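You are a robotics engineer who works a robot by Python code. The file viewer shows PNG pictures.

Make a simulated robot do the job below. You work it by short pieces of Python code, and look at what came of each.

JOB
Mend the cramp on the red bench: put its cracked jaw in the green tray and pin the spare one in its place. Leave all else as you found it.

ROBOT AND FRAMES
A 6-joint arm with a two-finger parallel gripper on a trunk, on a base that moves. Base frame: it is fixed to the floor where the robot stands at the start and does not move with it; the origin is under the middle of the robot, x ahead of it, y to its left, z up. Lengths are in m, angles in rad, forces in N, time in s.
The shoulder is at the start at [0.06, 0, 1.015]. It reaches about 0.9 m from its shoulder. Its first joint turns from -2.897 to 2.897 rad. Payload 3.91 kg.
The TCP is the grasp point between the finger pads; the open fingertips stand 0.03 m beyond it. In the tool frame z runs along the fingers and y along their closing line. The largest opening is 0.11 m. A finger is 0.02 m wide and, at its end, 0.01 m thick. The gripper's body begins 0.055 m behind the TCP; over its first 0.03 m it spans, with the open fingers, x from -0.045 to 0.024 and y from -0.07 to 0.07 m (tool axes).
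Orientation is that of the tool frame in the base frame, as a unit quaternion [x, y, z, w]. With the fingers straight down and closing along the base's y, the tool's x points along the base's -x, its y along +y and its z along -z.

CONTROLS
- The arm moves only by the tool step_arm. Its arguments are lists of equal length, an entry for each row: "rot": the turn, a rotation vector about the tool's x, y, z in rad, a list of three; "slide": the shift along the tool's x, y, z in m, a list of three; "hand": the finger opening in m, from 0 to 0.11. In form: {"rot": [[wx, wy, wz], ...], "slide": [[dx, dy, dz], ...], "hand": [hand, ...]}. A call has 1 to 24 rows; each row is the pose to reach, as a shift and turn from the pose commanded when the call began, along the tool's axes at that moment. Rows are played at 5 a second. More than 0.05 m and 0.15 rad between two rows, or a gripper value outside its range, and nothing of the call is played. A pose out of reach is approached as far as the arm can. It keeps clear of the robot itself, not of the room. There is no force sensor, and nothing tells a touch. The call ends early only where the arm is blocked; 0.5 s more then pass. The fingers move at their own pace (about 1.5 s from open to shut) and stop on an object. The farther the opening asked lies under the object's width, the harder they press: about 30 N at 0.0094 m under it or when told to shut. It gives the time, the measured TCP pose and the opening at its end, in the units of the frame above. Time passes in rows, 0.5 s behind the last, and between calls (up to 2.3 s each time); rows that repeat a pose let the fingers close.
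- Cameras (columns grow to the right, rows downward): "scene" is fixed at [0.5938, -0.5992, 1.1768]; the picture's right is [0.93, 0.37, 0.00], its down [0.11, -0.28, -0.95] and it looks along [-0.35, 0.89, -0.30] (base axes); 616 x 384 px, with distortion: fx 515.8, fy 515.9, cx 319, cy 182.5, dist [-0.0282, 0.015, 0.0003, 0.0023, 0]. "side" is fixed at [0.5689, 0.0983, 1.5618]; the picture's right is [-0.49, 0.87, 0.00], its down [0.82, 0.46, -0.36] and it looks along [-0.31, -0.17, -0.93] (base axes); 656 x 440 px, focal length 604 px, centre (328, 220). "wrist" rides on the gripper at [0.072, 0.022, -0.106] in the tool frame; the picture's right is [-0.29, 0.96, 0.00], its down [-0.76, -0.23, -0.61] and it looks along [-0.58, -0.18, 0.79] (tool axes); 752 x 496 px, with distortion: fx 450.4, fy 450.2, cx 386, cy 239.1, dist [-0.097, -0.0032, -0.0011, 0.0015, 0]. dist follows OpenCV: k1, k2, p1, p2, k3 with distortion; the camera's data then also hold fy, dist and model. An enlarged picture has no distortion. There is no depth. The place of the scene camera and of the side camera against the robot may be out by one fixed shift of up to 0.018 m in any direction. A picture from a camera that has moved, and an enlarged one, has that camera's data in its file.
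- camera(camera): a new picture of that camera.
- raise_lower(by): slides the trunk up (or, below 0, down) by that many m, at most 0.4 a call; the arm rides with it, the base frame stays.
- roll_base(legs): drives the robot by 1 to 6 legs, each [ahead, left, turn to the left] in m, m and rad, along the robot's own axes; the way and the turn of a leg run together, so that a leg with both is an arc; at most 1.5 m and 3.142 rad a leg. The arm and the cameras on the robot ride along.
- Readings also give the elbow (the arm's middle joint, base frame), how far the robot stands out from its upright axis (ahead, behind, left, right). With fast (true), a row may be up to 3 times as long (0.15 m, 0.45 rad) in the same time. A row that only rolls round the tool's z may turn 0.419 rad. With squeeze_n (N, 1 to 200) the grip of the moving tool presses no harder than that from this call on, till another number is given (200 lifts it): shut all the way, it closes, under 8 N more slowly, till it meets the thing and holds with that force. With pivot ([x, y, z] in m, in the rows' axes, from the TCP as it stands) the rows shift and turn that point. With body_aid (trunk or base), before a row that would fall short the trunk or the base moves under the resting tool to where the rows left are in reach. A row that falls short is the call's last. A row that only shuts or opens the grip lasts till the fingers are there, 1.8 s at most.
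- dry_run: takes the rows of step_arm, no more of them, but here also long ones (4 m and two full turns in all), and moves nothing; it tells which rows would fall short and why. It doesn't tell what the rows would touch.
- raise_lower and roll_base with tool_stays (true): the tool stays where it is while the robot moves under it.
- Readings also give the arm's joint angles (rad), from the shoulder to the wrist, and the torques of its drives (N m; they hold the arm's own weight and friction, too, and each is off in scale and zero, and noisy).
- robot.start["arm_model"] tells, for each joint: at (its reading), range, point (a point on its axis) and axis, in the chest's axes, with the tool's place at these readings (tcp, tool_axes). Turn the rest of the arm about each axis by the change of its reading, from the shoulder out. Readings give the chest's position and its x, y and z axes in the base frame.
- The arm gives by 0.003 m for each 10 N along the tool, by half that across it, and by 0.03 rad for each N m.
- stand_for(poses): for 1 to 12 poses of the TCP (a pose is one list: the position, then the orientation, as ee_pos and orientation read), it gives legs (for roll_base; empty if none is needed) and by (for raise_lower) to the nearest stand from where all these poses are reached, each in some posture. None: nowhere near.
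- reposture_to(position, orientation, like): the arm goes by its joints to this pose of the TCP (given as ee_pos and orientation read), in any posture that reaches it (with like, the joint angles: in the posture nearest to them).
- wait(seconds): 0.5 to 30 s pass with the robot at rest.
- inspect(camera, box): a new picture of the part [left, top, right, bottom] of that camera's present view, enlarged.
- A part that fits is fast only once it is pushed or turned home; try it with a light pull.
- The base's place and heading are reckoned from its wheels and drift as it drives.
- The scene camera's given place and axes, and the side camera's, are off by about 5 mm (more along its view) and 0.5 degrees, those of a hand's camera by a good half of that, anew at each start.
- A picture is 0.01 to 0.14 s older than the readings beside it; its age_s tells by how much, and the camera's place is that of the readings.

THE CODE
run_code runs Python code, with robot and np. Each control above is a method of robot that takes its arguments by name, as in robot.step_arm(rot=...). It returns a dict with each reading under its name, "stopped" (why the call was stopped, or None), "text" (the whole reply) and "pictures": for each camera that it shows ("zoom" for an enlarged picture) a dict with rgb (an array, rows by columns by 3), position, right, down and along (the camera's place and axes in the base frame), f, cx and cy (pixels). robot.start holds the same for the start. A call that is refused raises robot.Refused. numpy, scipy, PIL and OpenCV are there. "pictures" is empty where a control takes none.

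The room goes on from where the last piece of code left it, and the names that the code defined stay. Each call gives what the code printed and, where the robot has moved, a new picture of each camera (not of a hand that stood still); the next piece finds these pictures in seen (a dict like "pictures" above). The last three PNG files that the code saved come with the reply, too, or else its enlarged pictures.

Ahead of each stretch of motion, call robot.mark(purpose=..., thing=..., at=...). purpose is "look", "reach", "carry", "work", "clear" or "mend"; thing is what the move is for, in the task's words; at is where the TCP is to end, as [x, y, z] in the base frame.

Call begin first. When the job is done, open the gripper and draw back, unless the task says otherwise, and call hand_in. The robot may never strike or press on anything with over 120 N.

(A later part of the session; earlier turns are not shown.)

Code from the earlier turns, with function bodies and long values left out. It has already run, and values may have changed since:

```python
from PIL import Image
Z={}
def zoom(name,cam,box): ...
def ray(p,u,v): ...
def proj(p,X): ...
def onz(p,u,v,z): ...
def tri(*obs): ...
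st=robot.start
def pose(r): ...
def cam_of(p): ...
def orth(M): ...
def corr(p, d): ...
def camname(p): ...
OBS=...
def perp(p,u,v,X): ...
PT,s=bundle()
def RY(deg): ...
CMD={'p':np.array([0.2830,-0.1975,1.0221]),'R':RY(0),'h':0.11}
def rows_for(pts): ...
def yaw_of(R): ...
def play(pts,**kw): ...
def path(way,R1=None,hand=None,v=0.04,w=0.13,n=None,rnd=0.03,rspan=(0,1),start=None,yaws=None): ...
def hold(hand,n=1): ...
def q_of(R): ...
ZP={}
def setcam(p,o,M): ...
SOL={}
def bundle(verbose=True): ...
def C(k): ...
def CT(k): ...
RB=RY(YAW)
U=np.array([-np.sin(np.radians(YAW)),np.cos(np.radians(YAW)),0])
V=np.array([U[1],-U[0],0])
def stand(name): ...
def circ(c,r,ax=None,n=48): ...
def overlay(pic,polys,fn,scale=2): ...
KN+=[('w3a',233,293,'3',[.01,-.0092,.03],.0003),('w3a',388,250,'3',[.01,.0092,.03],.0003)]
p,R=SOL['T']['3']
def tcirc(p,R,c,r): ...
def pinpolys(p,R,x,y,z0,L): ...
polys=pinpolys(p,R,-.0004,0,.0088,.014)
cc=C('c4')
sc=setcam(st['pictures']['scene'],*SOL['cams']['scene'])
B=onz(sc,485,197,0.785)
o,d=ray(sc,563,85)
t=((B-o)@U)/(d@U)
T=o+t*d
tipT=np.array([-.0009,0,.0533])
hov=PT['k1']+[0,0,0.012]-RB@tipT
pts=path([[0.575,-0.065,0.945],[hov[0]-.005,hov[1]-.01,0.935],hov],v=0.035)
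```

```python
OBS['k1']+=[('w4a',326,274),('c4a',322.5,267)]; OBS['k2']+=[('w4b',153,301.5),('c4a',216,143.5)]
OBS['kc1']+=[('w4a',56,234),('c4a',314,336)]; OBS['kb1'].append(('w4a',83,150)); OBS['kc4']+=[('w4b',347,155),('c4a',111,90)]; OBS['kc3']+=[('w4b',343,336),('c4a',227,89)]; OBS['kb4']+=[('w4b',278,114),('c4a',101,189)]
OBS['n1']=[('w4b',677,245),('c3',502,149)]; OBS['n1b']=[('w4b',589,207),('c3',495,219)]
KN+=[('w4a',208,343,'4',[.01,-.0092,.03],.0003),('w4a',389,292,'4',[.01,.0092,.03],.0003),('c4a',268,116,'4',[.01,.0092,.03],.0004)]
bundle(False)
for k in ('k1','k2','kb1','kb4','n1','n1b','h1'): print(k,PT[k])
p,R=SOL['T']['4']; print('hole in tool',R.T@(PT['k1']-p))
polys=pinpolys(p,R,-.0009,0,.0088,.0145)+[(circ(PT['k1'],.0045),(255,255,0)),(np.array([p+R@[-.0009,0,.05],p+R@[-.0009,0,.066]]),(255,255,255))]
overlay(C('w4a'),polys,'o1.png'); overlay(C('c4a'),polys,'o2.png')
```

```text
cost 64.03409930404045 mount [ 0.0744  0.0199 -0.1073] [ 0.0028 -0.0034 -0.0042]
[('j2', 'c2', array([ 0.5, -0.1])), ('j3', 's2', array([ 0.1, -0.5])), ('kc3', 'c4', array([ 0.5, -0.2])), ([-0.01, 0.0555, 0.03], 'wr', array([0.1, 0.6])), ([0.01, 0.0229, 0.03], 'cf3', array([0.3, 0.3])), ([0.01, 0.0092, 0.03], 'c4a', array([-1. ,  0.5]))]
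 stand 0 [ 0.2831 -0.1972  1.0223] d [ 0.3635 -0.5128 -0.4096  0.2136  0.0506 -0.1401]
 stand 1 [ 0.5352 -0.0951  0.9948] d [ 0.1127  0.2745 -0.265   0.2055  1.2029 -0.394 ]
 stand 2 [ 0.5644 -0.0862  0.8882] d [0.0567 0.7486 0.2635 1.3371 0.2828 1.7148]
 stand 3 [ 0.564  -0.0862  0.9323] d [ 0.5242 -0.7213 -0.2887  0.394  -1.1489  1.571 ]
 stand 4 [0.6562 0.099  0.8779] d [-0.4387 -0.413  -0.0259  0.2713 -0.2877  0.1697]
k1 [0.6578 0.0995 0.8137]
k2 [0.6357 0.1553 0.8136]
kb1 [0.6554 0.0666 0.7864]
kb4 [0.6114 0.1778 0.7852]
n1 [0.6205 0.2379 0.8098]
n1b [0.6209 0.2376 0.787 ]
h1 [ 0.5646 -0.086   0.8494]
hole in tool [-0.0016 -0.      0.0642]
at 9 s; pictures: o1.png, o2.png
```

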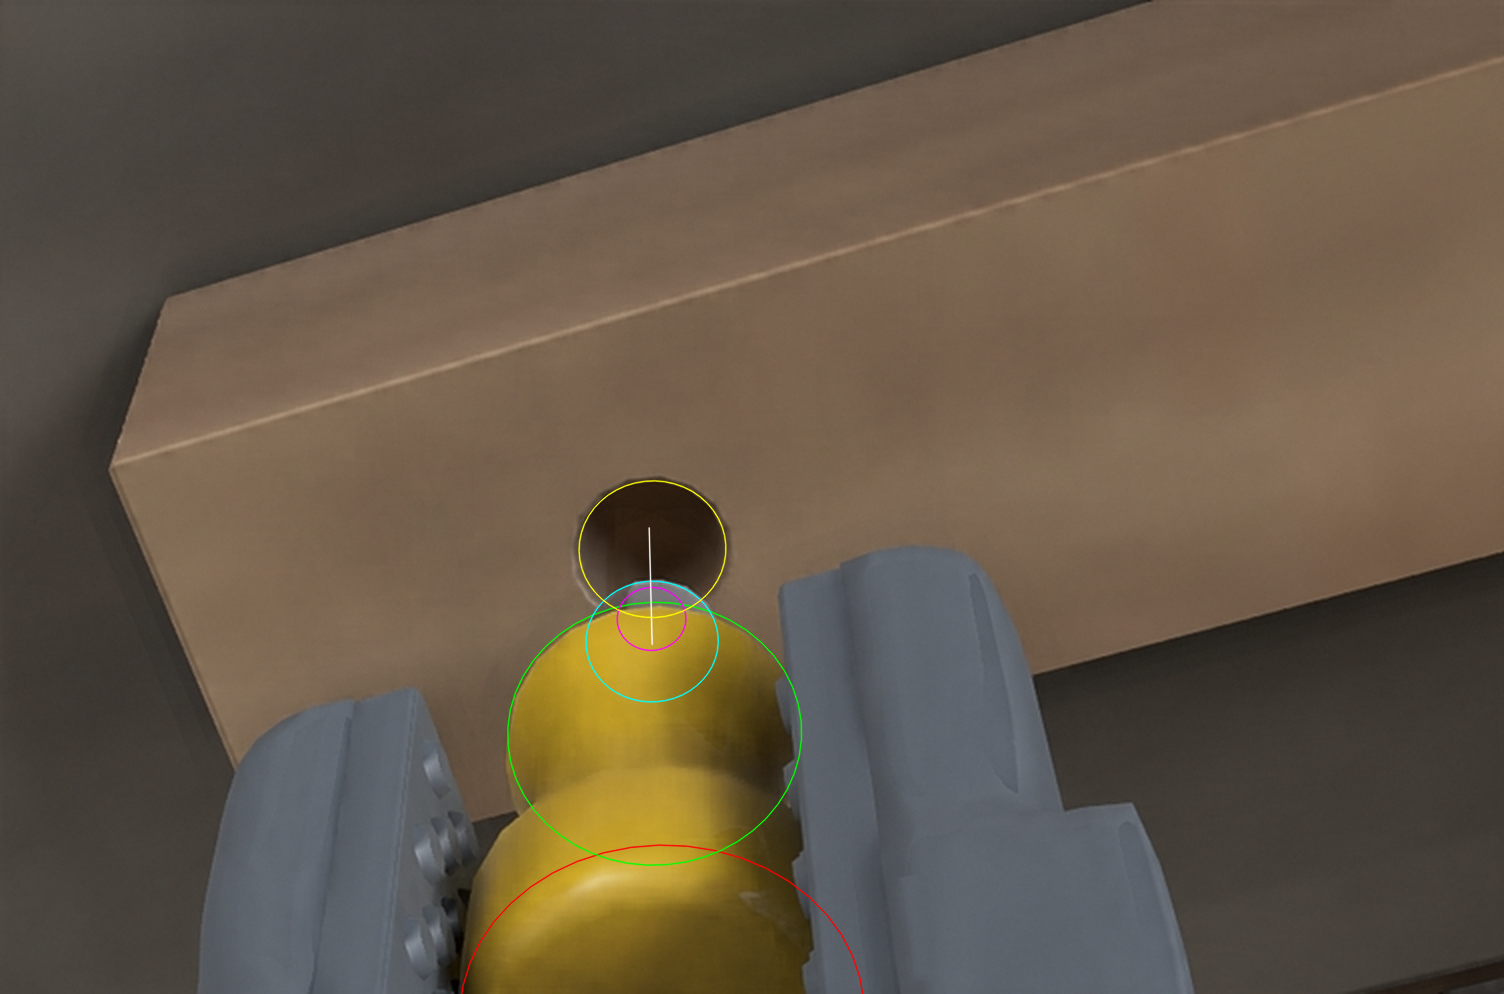

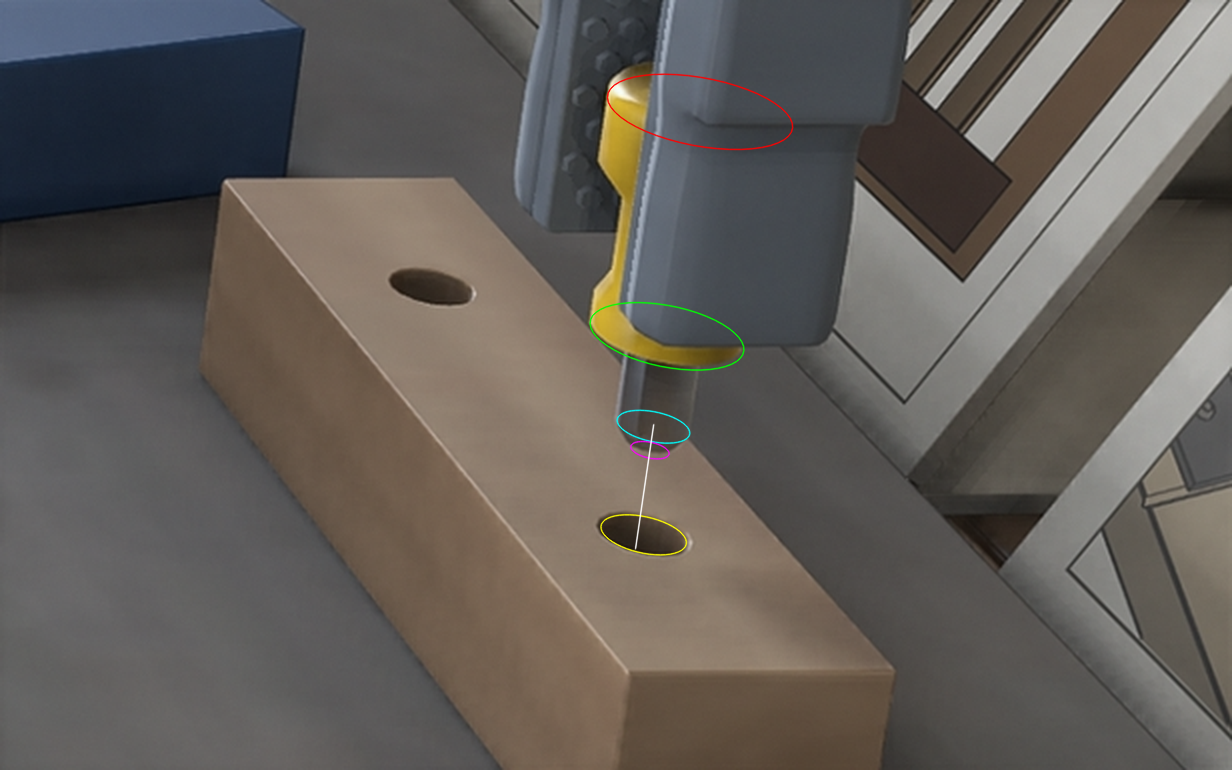

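```python
a=CMD['p']+V*0.0005
r=play(path([a-[0,0,.008],a-[0,0,.025]],v=0.006,rnd=.003))
GK1=CMD['p'].copy()
zoom('c5a','scene',[495,250,598,314])
zoom('w5a','wrist',[300,80,520,225])
```

```text
t 10.7 stopped None pos [0.6582 0.0986 0.8543] err mm [ 1.2862 -1.0093  0.9366] rot err [-0.002  -0.0004  0.0008] open 0.0173
   q [-0.164, 1.07, 0.0, 0.899, -0.002, 1.171, -0.215] tau [0.1, -22.66, 0.5, -5.96, 0.0, -0.01, 0.07] trunk [-0.455, 0.135]
at 11 s; pictures: scene, wrist, side, 054_zoom.png, 055_zoom.png
```

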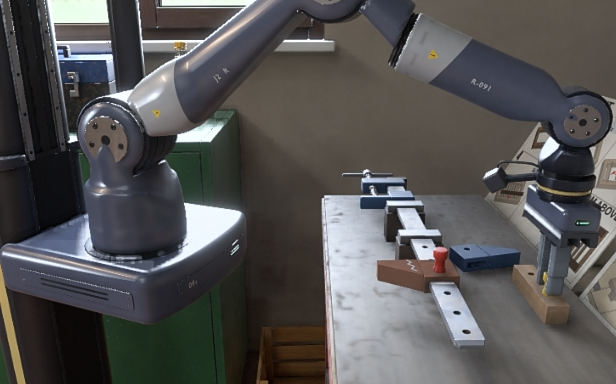

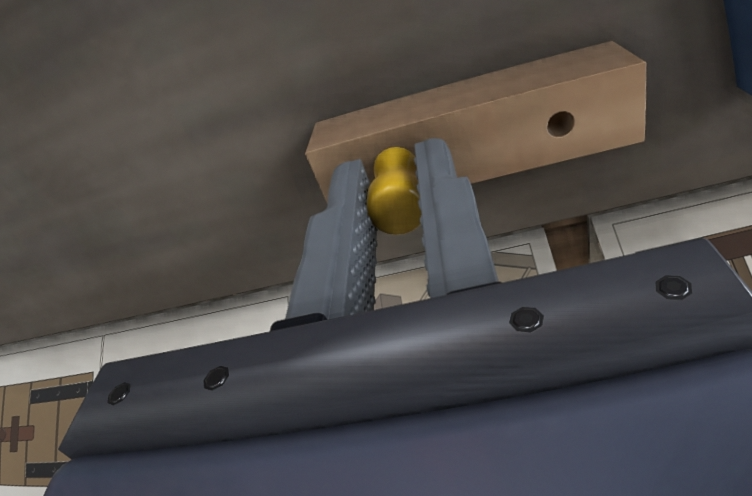

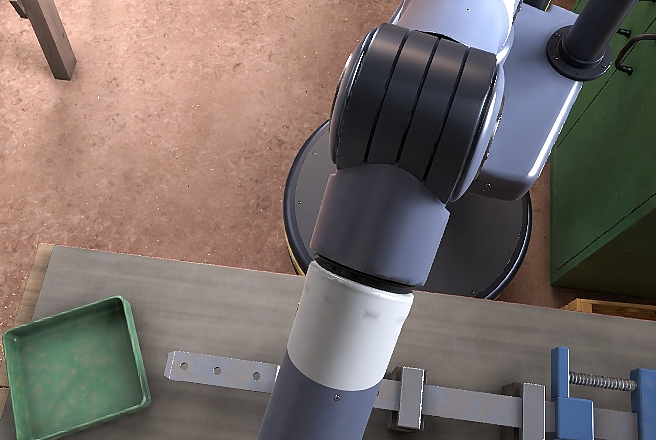

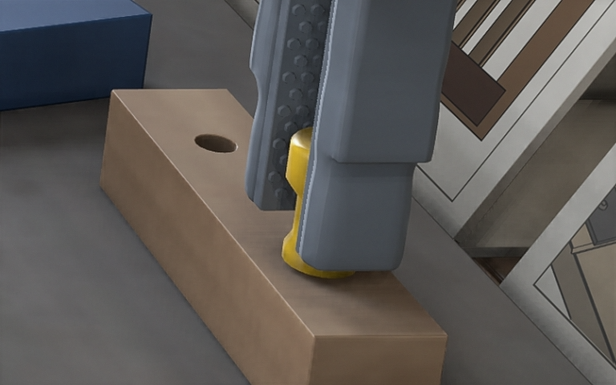

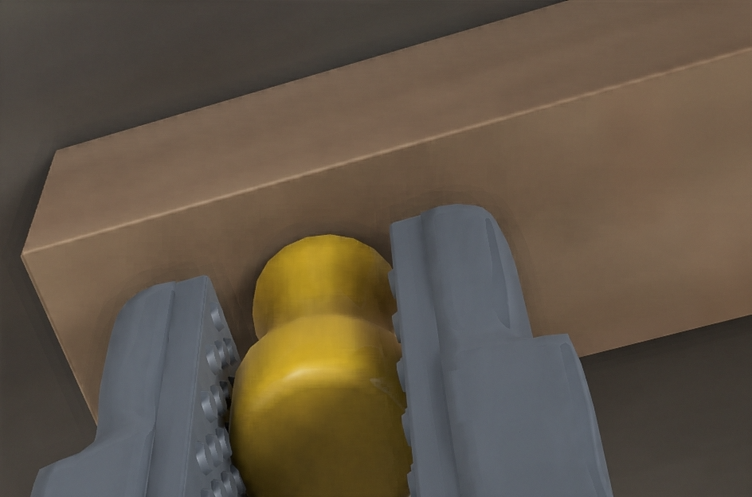

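```python
robot.mark(purpose='clear',thing='yellow end pin',at=(GK1+[0,0,0.04]).tolist())
r=play(hold(0.04))
g=PT['rtop']+[0,0,0.008]+V*0.0003
robot.mark(purpose='reach',thing='red jaw pin',at=g.tolist())
r=play(path([GK1+[0,0,0.075],g+[0,0,0.055],g],v=0.035,rnd=0.035))
stand('6')
zoom('w6a','wrist',[300,100,520,245]); ZP['w6a']='6'
zoom('w6b','wrist',[270,0,700,284]); ZP['w6b']='6'
zoom('c6a','scene',[385,225,488,289])
```

```text
t 11.2 stopped None pos [0.658  0.0988 0.8544] err mm [ 1.0862 -0.8093  1.0366] rot err [-0.002  -0.0004  0.0008] open 0.04
   q [-0.166, 1.07, 0.0, 0.897, -0.003, 1.173, -0.215] tau [0.11, -22.45, 0.52, -6.47, 0.02, -0.01, 0.04] trunk [-0.455, 0.135]
t 13.5 stopped None pos [0.5176 0.0337 0.8938] err mm [-0.0494  0.8887 -1.0855] rot err [-0.0043  0.0012  0.0008] open 0.04
   q [-0.073, 0.67, 0.0, 1.522, -0.003, 0.949, -0.305] tau [0.18, -17.21, 0.45, -5.56, -0.02, -0.07, 0.06] trunk [-0.455, 0.135]
6 ee [0.5176, 0.0337, 0.8938] from cam [0.5181 0.0325 0.894 ] cmd [0.5176 0.0328 0.8949] 0.04
at 14 s; pictures: scene, wrist, side, 060_zoom.png, 061_zoom.png, 062_zoom.png
```

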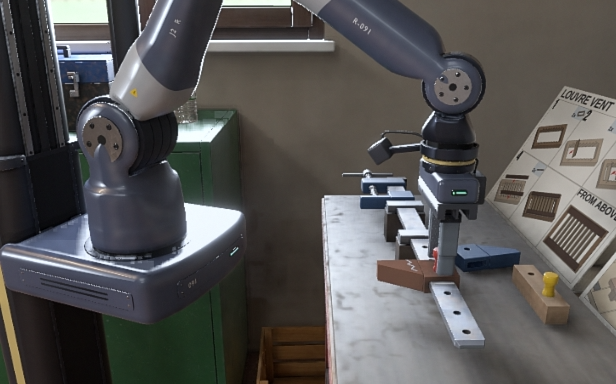

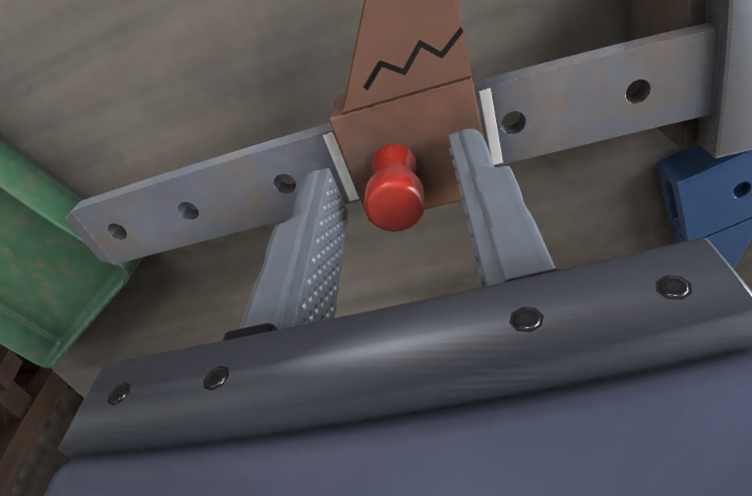

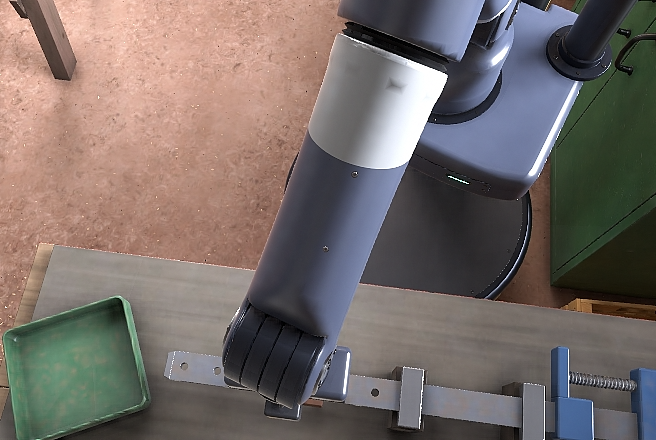

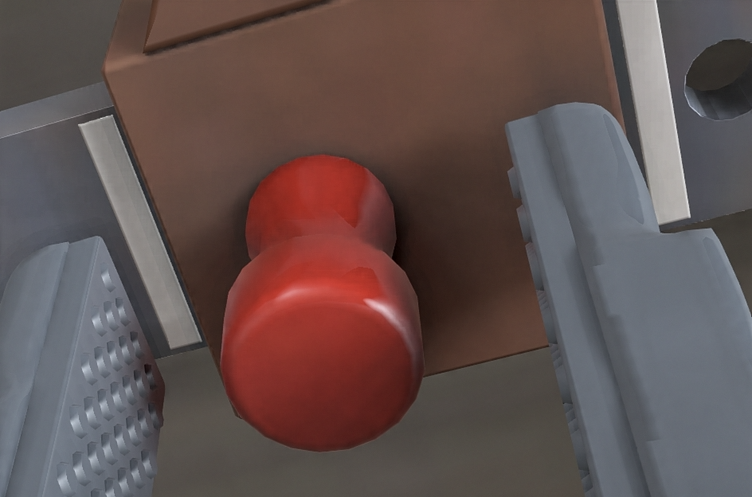

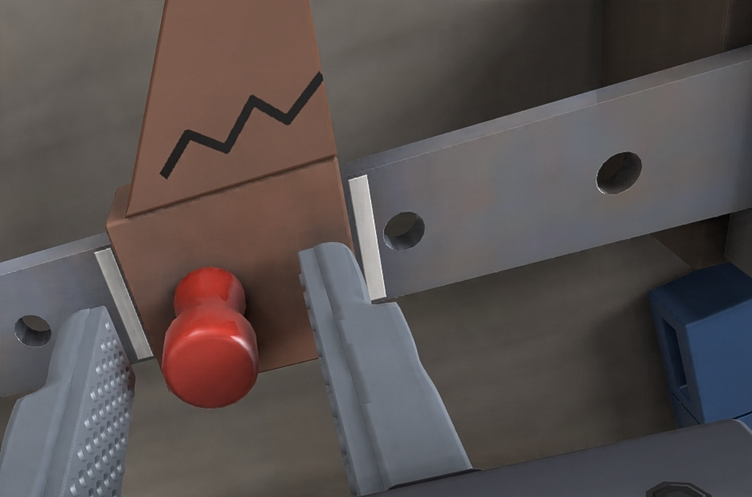

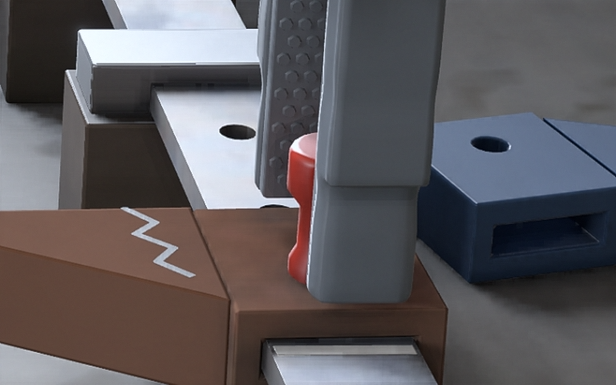

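```python
zoom('w6c','wrist',[50,150,310,300]); ZP['w6c']='6'
zoom('w6d','wrist',[620,130,752,260]); ZP['w6d']='6'
OBS['rtop'].append(('w6a',322,371)); OBS['j1'].append(('w6a',105,73)); OBS['h5'].append(('w6b',404,230.5)); OBS['h6'].append(('w6b',619,173)); OBS['h3'].append(('w6b',32.5,330.5)); OBS['j4'].append(('w6b',338,159))
KN+=[('w6a',102,235,'6',[.01,-.0205,.03],.0002),('w6a',504,123,'6',[.01,.0205,.03],.0002),('c6a',265,198,'6',[.01,.0205,.03],.0004)]
bundle(False)
p,R=SOL['T']['6']; print('pin top in tool',R.T@(PT['rtop']-p),PT['rtop'],(PT['h3']+PT['h5'])/2)
```

```text
cost 78.1077887898004 mount [ 0.0744  0.02   -0.1073] [ 0.003  -0.0039 -0.0046]
[('j1', 'c2', array([-0.7, -0.1])), ('j1', 'w1b', array([ 0. , -0.5])), ('j1', 'w6a', array([0.2, 0.6])), ('j3', 's2', array([ 0.1, -0.5])), ('kc3', 'c4', array([ 0.5, -0.2])), ([-0.01, 0.0555, 0.03], 'wr', array([0.1, 0.5])), ([-0.01, -0.0229, 0.03], 'w1d', array([-0.3, -0.3])), ([0.01, 0.0092, 0.03], 'c4a', array([-1. ,  0.6]))]
 stand 0 [ 0.2831 -0.1972  1.0222] d [ 0.3592 -0.538  -0.5193  0.1425  0.0769 -0.1392]
 stand 1 [ 0.5352 -0.0951  0.9947] d [ 0.0508  0.3227 -0.4344 -0.1297  1.0263 -0.0726]
 stand 2 [ 0.5643 -0.0862  0.888 ] d [0.0184 0.7078 0.0809 1.2016 0.3936 1.5455]
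 stand 3 [ 0.5639 -0.0862  0.9323] d [ 0.4477 -0.7433 -0.3425  0.3687 -1.0623  1.5905]
 stand 4 [0.656  0.0989 0.8776] d [-0.5607 -0.4606 -0.2571  0.1584 -0.1775  0.2734]
 stand 6 [0.518  0.0332 0.8949] d [ 0.4095 -0.5457  1.1414  1.2953 -0.2248  1.0413]
pin top in tool [ 0.0009 -0.0002  0.0085] [0.5172 0.0326 0.8865] [0.5174 0.0326 0.8491]
at 14 s; pictures: 064_zoom.png, 065_zoom.png
```

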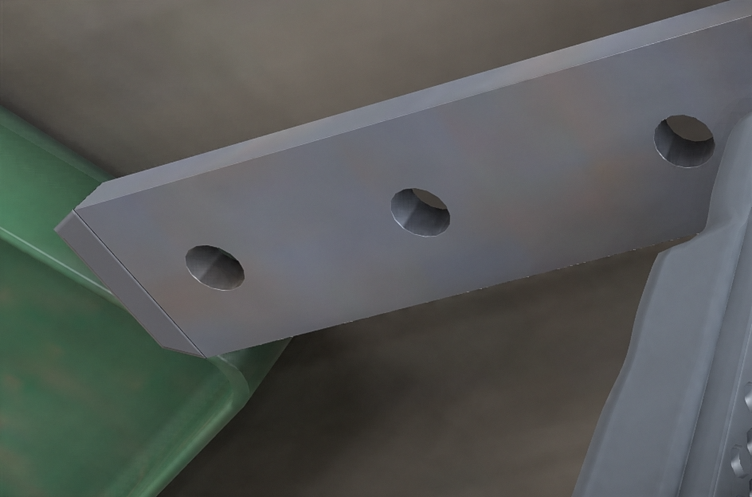

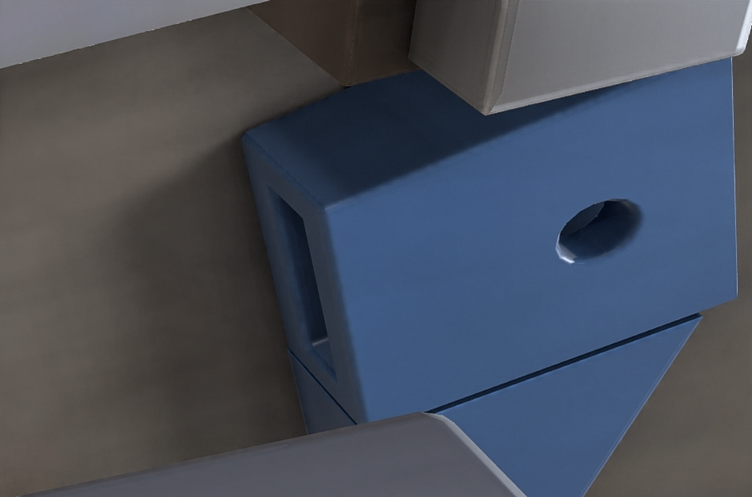

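```python
OBS['h1'].append(('w6c',214.5,267.5)); OBS['h2'].append(('w6c',420.5,212)); OBS['h3'].append(('w6c',684,141)); OBS['bcn'].append(('w6c',75,209)); OBS['bcf'].append(('w6c',206,357))
OBS['bh']=[('w6d',599.5,230.5),('c3',208,131),('c6a',490.5,144)]
OBS['b1']=[('w6d',326,210),('c3',197,186)]; OBS['b3']=[('w6d',738,298),('c3',247,102)]; OBS['b1b']=[('w6d',242,134),('c3',192,258)]
GR=CMD['p'].copy()
robot.mark(purpose='work',thing='red jaw pin',at=(GR+[0,0,0.045]).tolist())
r=play(hold(0.0))
r=play(path([GR+[0,0,0.045]],v=0.01))
stand('7')
zoom('w7a','wrist',[300,60,520,205]); ZP['w7a']='7'
zoom('c7a','scene',[390,215,493,295])
```

```text
t 14.3 stopped None pos [0.5172 0.0338 0.8946] err mm [-0.4494  0.9887 -0.2855] rot err [-0.0043  0.0012  0.0008] open 0.0177
   q [-0.073, 0.668, 0.0, 1.52, -0.003, 0.951, -0.305] tau [0.03, -16.57, 0.52, -5.29, 0.08, -0.06, 0.02] trunk [-0.455, 0.135]
t 15.8 stopped None pos [0.5182 0.0344 0.9396] err mm [ 0.5506  1.5887 -0.2855] rot err [-0.0043  0.0012  0.0008] open 0.0177
   q [-0.072, 0.593, 0.0, 1.482, -0.003, 1.066, -0.307] tau [0.14, -15.94, 0.44, -5.97, 0.02, 0.0, 0.04] trunk [-0.455, 0.135]
7 ee [0.5182, 0.0344, 0.9396] from cam [0.5161 0.0336 0.9402] cmd [0.5176 0.0328 0.9399] 0.0177
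at 16 s; pictures: scene, wrist, side, 069_zoom.png, 070_zoom.png
```

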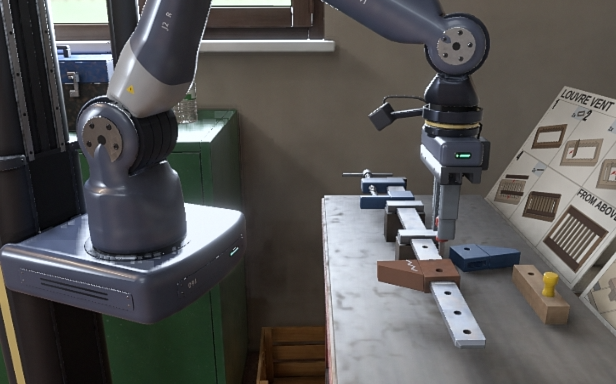

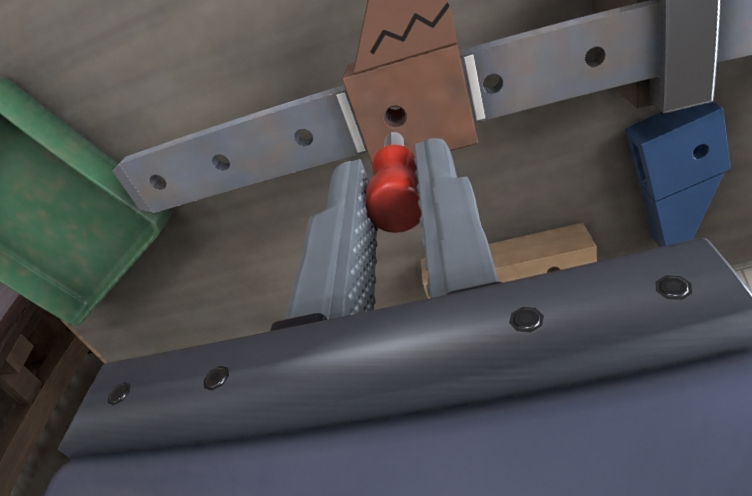

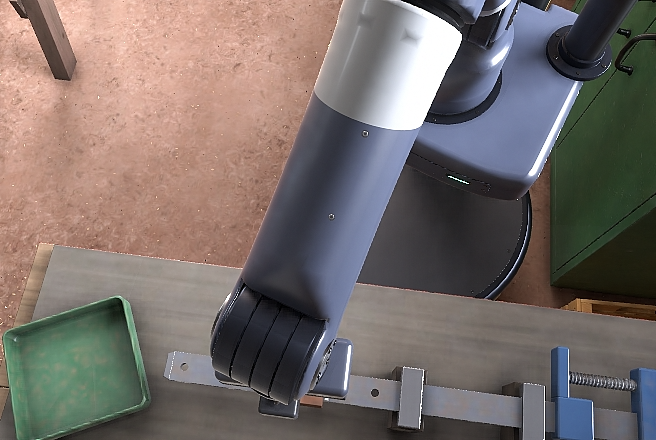

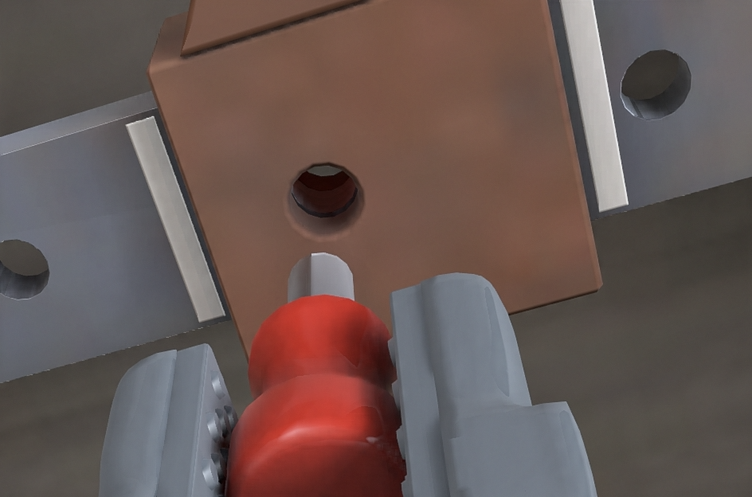

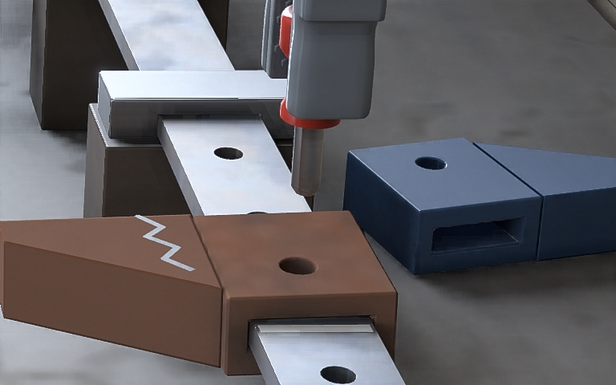

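```python
zoom('w7b','wrist',[570,90,752,255]); ZP['w7b']='7'
OBS['h5'].append(('w7a',656,84.5)); OBS['jh']=[('w7a',325,201),('c7a',297.5,265.5)]; OBS['j3'].append(('w7a',602,290))
KN+=[('w7a',208,343,'7',[.01,-.0093,.03],.0003),('w7a',391,292,'7',[.01,.0093,.03],.0003)]
bundle(False)
for k in ('jh','bh','b1','b3','b1b','n1','k2'): print(k,PT[k])
p,R=SOL['T']['7']
polys=pinpolys(p,R,.0007,0,.0085,.024)
overlay(C('w7a'),polys,'o1.png'); overlay(C('c7a'),polys,'o2.png'); Image.fromarray(Z['w7b']['rgb']).save('o3.png')
```

```text
cost 89.05570242992138 mount [ 0.0744  0.0201 -0.1073] [ 0.0024 -0.0044 -0.0045]
[('j1', 'c2', array([-0.7, -0.1])), ('j1', 'w1b', array([ 0.1, -0.5])), ('j1', 'w6a', array([0.2, 0.6])), ('j3', 's2', array([ 0.2, -0.6])), ('kc3', 'c4', array([ 0.5, -0.2])), ([-0.01, 0.0555, 0.03], 'wr', array([0.1, 0.5])), ([-0.01, -0.0229, 0.03], 'w1d', array([-0.3, -0.3])), ([0.01, 0.0229, 0.03], 'cf3', array([0.3, 0.3])), ([0.01, 0.0092, 0.03], 'c4a', array([-0.9,  0.6]))]
 stand 0 [ 0.283  -0.1972  1.0222] d [ 0.3145 -0.5489 -0.4702  0.1601  0.0938 -0.1174]
 stand 1 [ 0.5352 -0.0949  0.9947] d [ 0.0631  0.4753 -0.4168  0.1738  1.5772 -0.1972]
 stand 2 [ 0.5643 -0.086   0.888 ] d [0.0179 0.8533 0.0704 1.4076 0.4281 1.389 ]
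 stand 3 [ 0.5639 -0.0861  0.9323] d [ 0.422  -0.5762 -0.3327  0.5021 -1.0423  1.5955]
 stand 4 [0.6561 0.099  0.8777] d [-0.5157 -0.3784 -0.2275  0.1904 -0.1965  0.3868]
 stand 6 [0.518  0.0333 0.8952] d [ 0.3816 -0.3755  1.3851  1.5184 -0.8857  0.945 ]
 stand 7 [0.5176 0.0329 0.9396] d [-0.5792 -1.4536 -0.0105 -1.0095 -0.9382  0.6048]
jh [0.5172 0.033  0.8569]
bh [0.5378 0.2191 0.8097]
b1 [0.5384 0.1802 0.8093]
b3 [0.5467 0.2456 0.8095]
b1b [0.5387 0.1799 0.7863]
n1 [0.6204 0.238  0.8093]
k2 [0.6357 0.1553 0.8132]
at 16 s; pictures: o1.png, o2.png, o3.png
```

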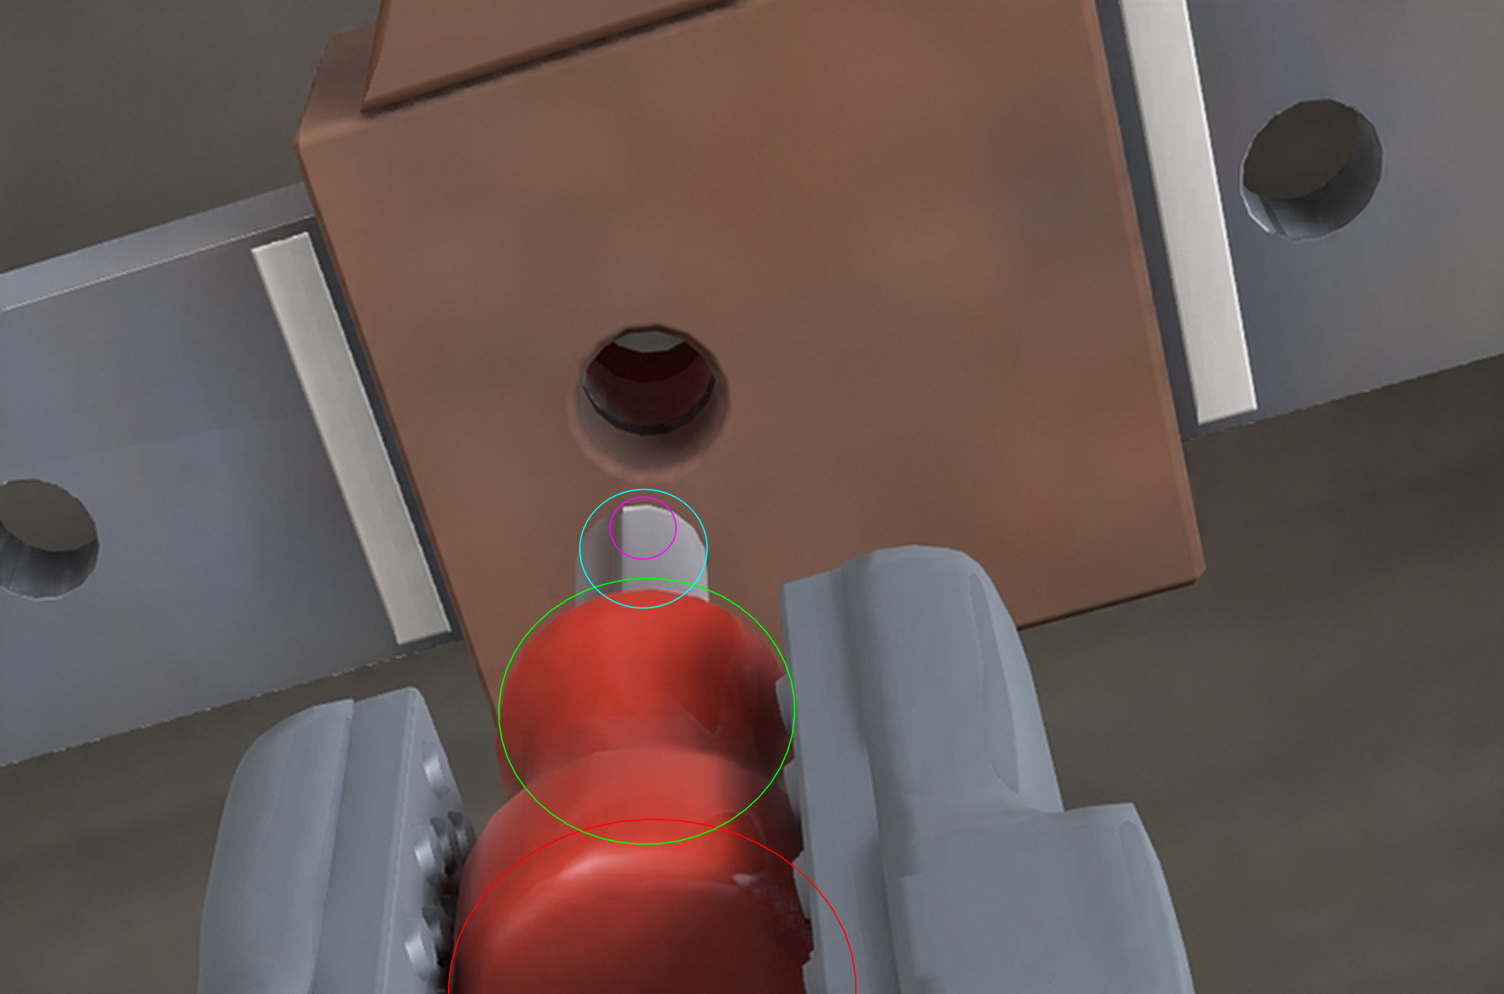

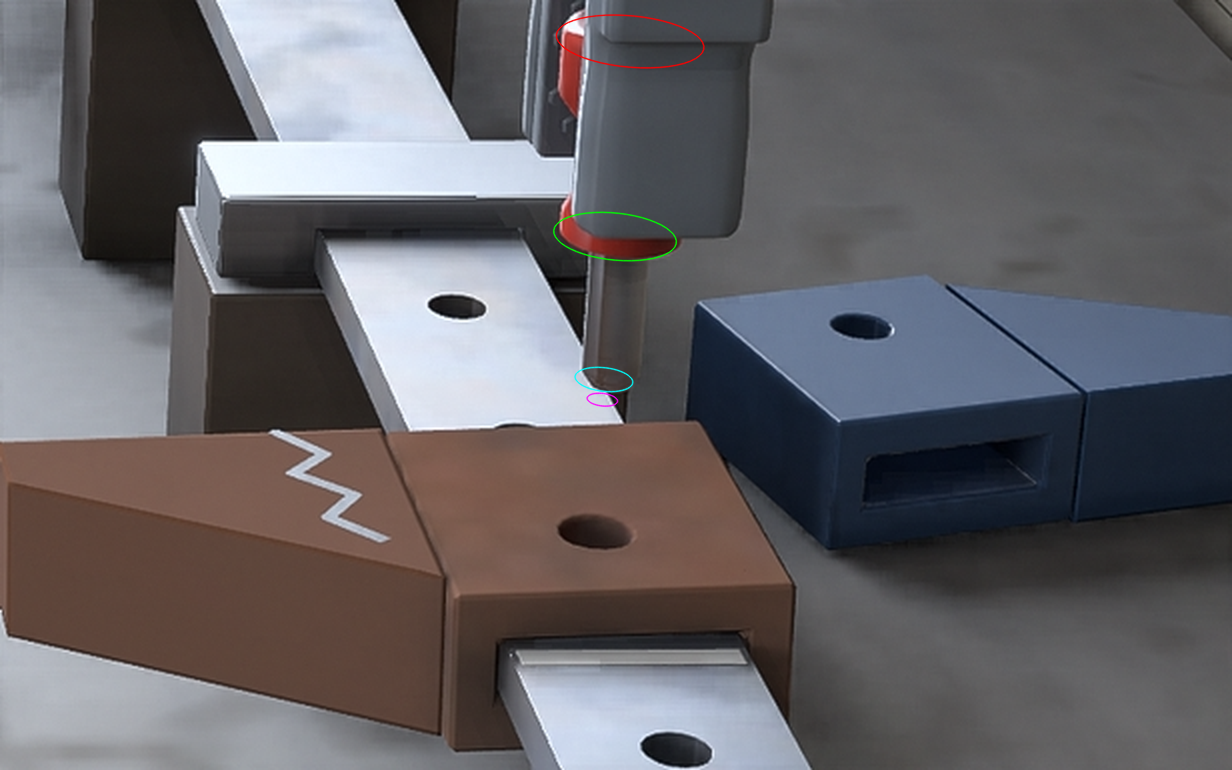

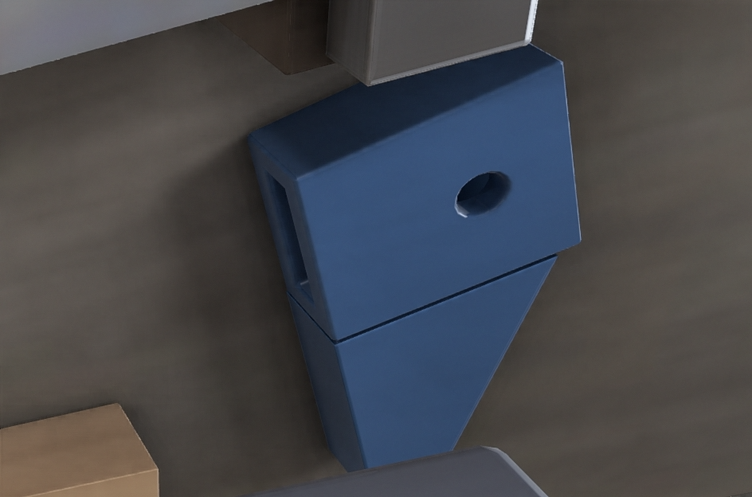

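```python
OBS['bh'].append(('w7b',483,194.5)); OBS['b1'].append(('w7b',297,180)); OBS['b3'].append(('w7b',581,241)); OBS['b1b'].append(('w7b',250,137))
OBS['b4']=[('w7b',563,63),('c3',115,117)]; OBS['b2']=[('w7b',336,341),('c3',334,169)]; OBS['kb4'].append(('w7b',119,403)); OBS['kc4'].append(('w7b',158,469))
tipT=np.array([-.0003,0,.0625])
hov=PT['k2']+[0,0,0.011]-RB@tipT+V*.0003; print(hov)
robot.mark(purpose='carry',thing='red jaw pin',at=(hov-[0,0,0.035]).tolist())
r=play(path([[hov[0]-.003,hov[1]-.003,0.935],hov],v=0.035))
stand('8')
zoom('w8a','wrist',[300,60,520,205]); ZP['w8a']='8'
zoom('c8a','scene',[480,235,583,299])
zoom('w8b','wrist',[500,0,752,166]); ZP['w8b']='8'
```

```text
[0.6357 0.1553 0.8867]
t 17.8 stopped None pos [0.6369 0.1551 0.8853] err mm [ 1.2208 -0.2291 -1.4002] rot err [-0.0043  0.0012  0.0008] open 0.0177
   q [-0.264, 1.005, 0.0, 0.918, -0.003, 1.216, -0.115] tau [-0.01, -22.69, 0.5, -6.67, 0.0, 0.05, 0.06] trunk [-0.455, 0.135]
8 ee [0.6369, 0.1551, 0.8853] from cam [0.6352 0.1558 0.8854] cmd [0.6357 0.1553 0.8867] 0.0177
at 18 s; pictures: scene, wrist, side, 075_zoom.png, 076_zoom.png, 077_zoom.png
```

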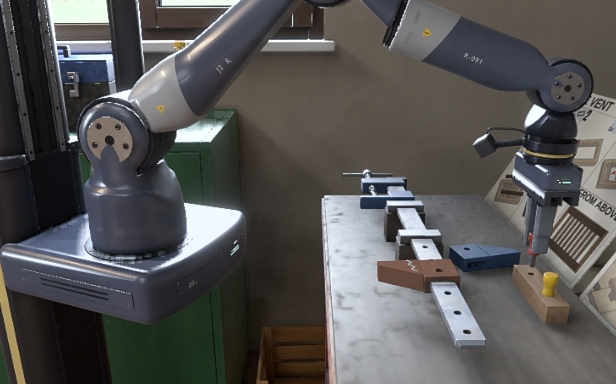

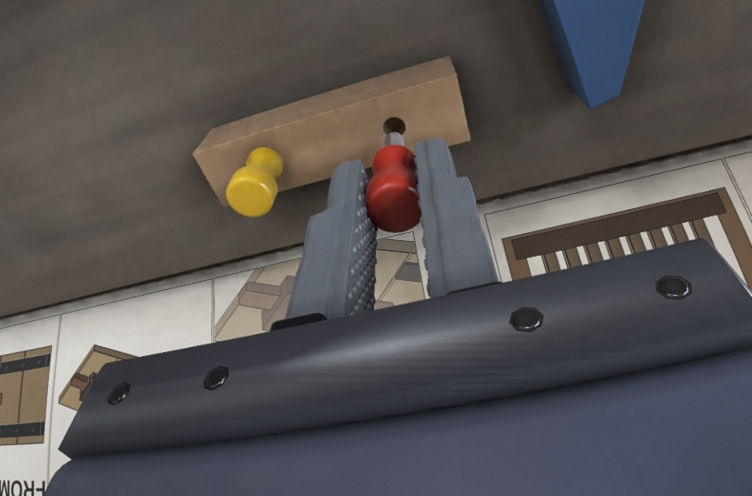

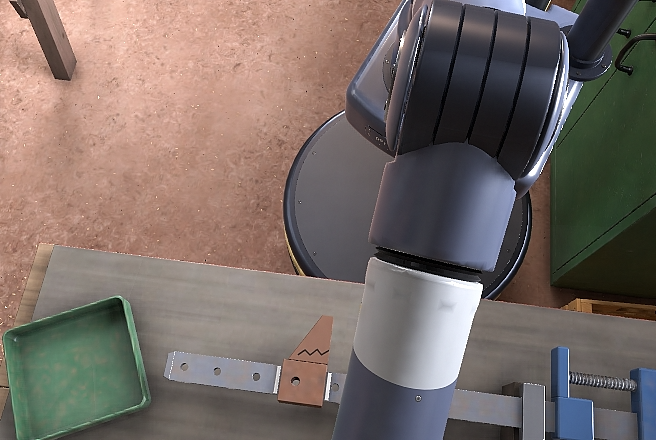

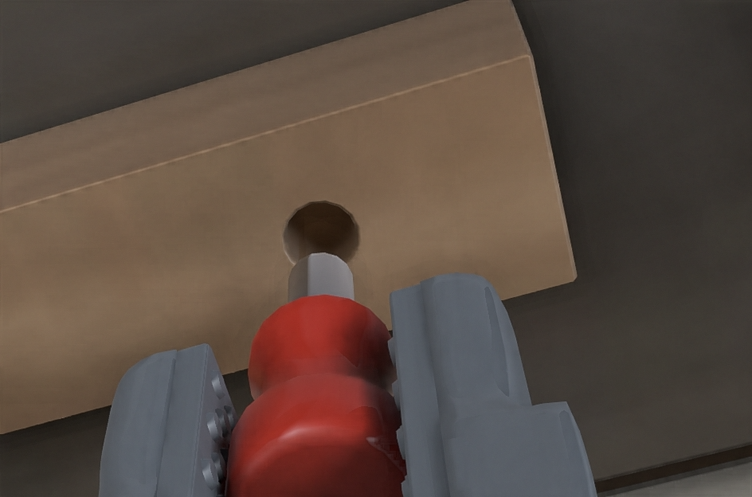

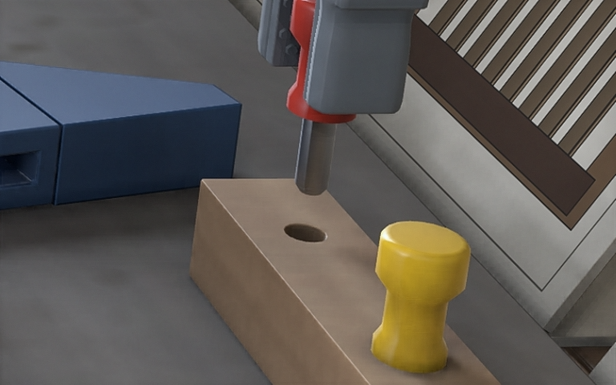

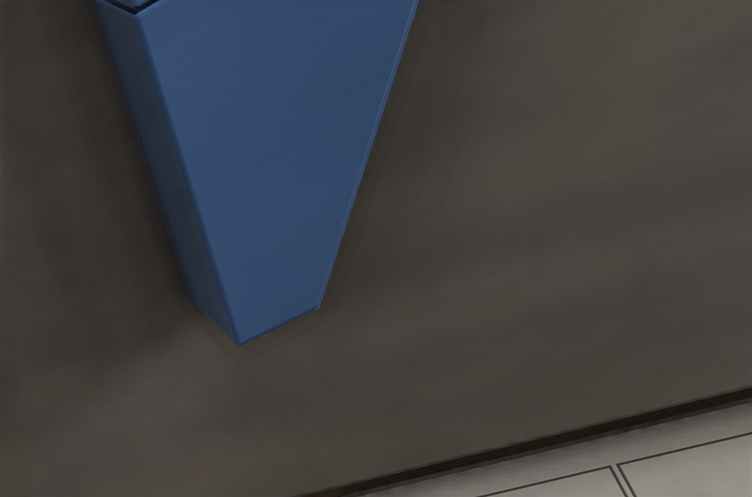

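```python
OBS['k2']+=[('w8a',321.5,235),('c8a',305.5,233)]; OBS['kc4'].append(('w8a',530,56)); OBS['kc3'].append(('w8a',577,279)); OBS['n1'].append(('w8b',240,346)); OBS['n2']=[('w8b',320,308),('c3',476,132)]; OBS['b2'].append(('w8b',134,12))
KN+=[('w8a',208,343,'8',[.01,-.0093,.03],.0003),('w8a',390,292,'8',[.01,.0093,.03],.0003)]
bundle(False)
p,R=SOL['T']['8']; print('hole in tool',R.T@(PT['k2']-p))
X,e=tri((C('w8a'),320.5,282),(C('c8a'),311.5,183)); print('shaft end in tool',R.T@(X-p),e)
polys=pinpolys(p,R,-.0003,0,.0085,.024)+[(np.array([p+R@[-.0003,0,.06],p+R@[-.0003,0,.0735]]),(255,255,255))]
overlay(C('w8a'),polys,'o1.png'); overlay(C('c8a'),polys,'o2.png')
```

```text
cost 101.95728757881902 mount [ 0.0744  0.0202 -0.1074] [ 0.0029 -0.0051 -0.0043]
[('j1', 'c2', array([-0.7, -0.1])), ('j1', 'w1b', array([ 0.1, -0.5])), ('j1', 'w6a', array([0.2, 0.6])), ('j3', 's2', array([ 0.2, -0.6])), ('kc3', 'c4', array([ 0.6, -0.1])), ('kb1', 'c4', array([ 0.5, -0.2])), ([-0.01, 0.0555, 0.03], 'wr', array([0.1, 0.5])), ([-0.01, -0.0229, 0.03], 'w1d', array([-0.3, -0.3])), ([0.01, 0.0229, 0.03], 'cf3', array([0.3, 0.3])), ([0.01, 0.0092, 0.03], 'c4a', array([-1. ,  0.6])), ([0.01, 0.0205, 0.03], 'c6a', array([0.2, 0.4]))]
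 stand 0 [ 0.283  -0.1972  1.0222] d [ 0.3188 -0.5153 -0.4707  0.1802  0.0907 -0.1117]
 stand 1 [ 0.5352 -0.0949  0.9947] d [ 0.063   0.4922 -0.4201  0.1809  1.1373 -0.4196]
 stand 2 [ 0.5643 -0.0861  0.888 ] d [0.0484 0.8021 0.0557 1.3582 0.3927 1.3671]
 stand 3 [ 0.564  -0.0861  0.9323] d [ 0.4634 -0.5928 -0.3237  0.4857 -1.087   1.6031]
 stand 4 [0.6562 0.0988 0.8776] d [-0.375  -0.5531 -0.259   0.3089 -0.3864  0.2678]
 stand 6 [0.518  0.0333 0.8952] d [ 0.4027 -0.3864  1.4156  1.7897 -0.5999  1.586 ]
 stand 7 [0.5178 0.0329 0.9395] d [-0.4292 -1.5024 -0.1031 -1.2156 -0.7476 -0.9737]
 stand 8 [0.6356 0.1555 0.8858] d [-1.3037  0.3939  0.4606 -0.0047 -1.4725  1.639 ]
hole in tool [-0.0002 -0.0001  0.0727]
shaft end in tool [ 0.0001 -0.0003  0.0588] [3.458118265194165e-05, 3.4581182652070016e-05]
at 18 s; pictures: o1.png, o2.png
```

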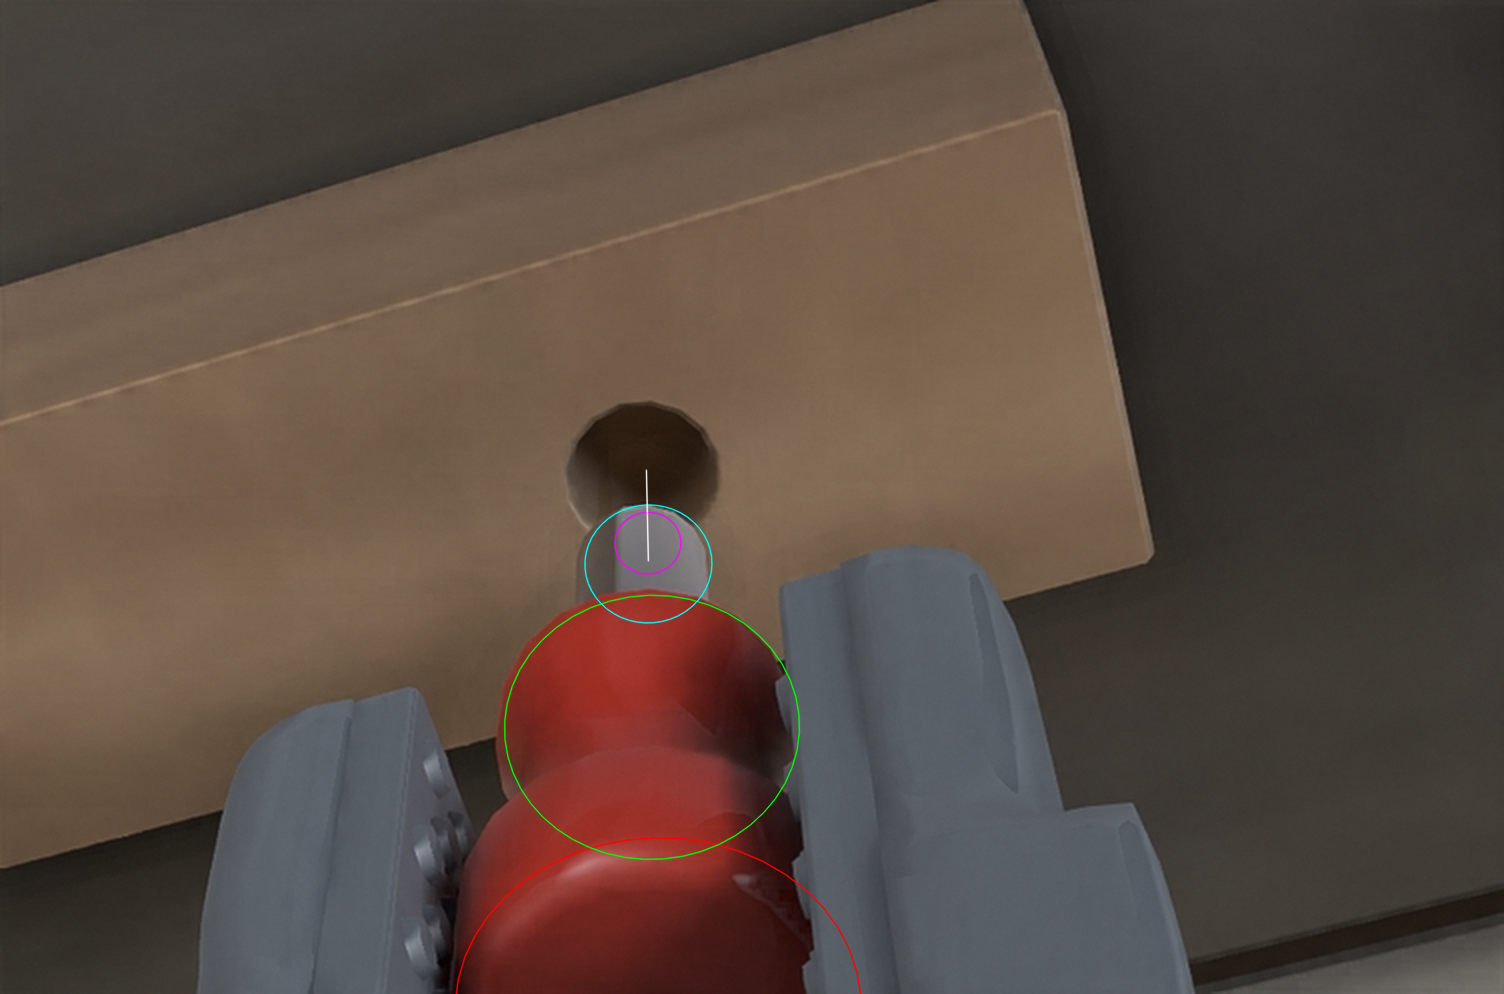

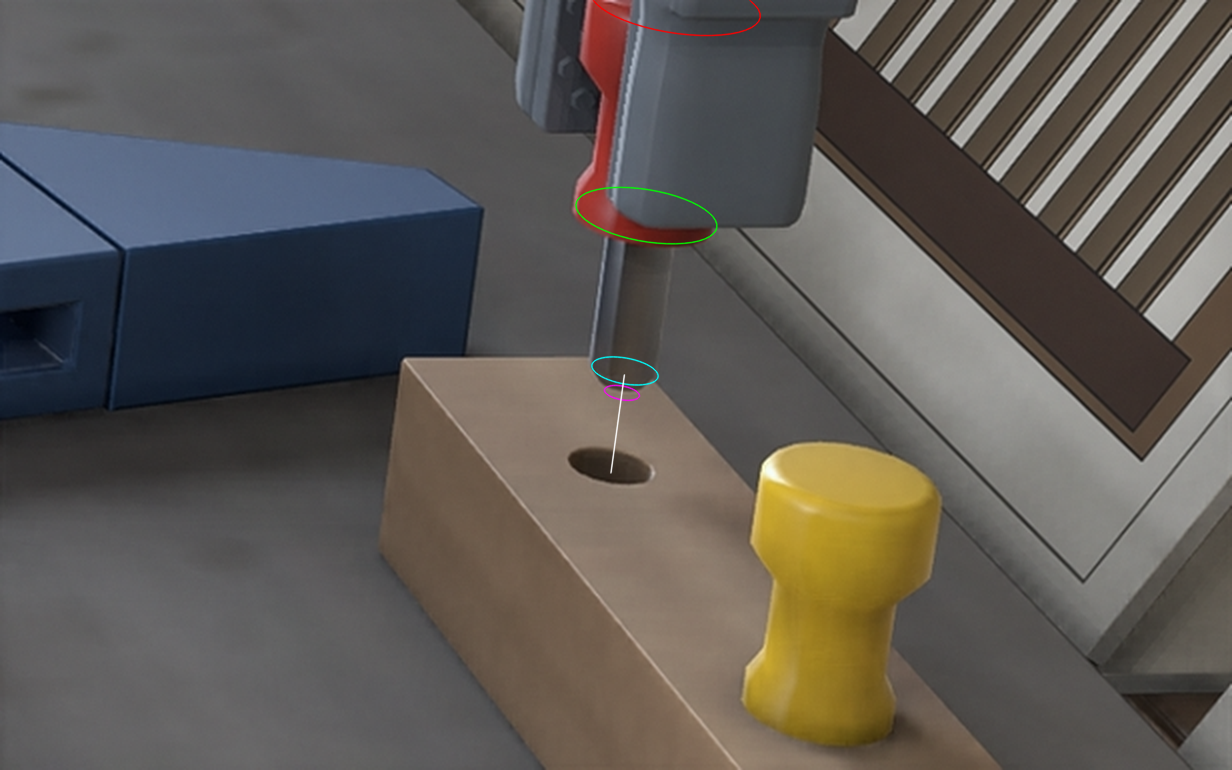

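```python
a=CMD['p'].copy()
r=play(path([a-[0,0,.0335]],v=0.007))
GK2=CMD['p'].copy()
zoom('c9a','scene',[480,245,583,309])
```

```text
t 19.5 stopped None pos [0.635  0.1559 0.8528] err mm [-0.6792  0.5709 -0.4002] rot err [-0.0039 -0.0008  0.0008] open 0.0177
   q [-0.264, 1.045, 0.0, 0.948, -0.003, 1.145, -0.115] tau [-0.31, -21.76, 0.53, -4.75, 0.03, 0.53, 0.08] trunk [-0.455, 0.135]
at 20 s; pictures: scene, wrist, side, 080_zoom.png
```

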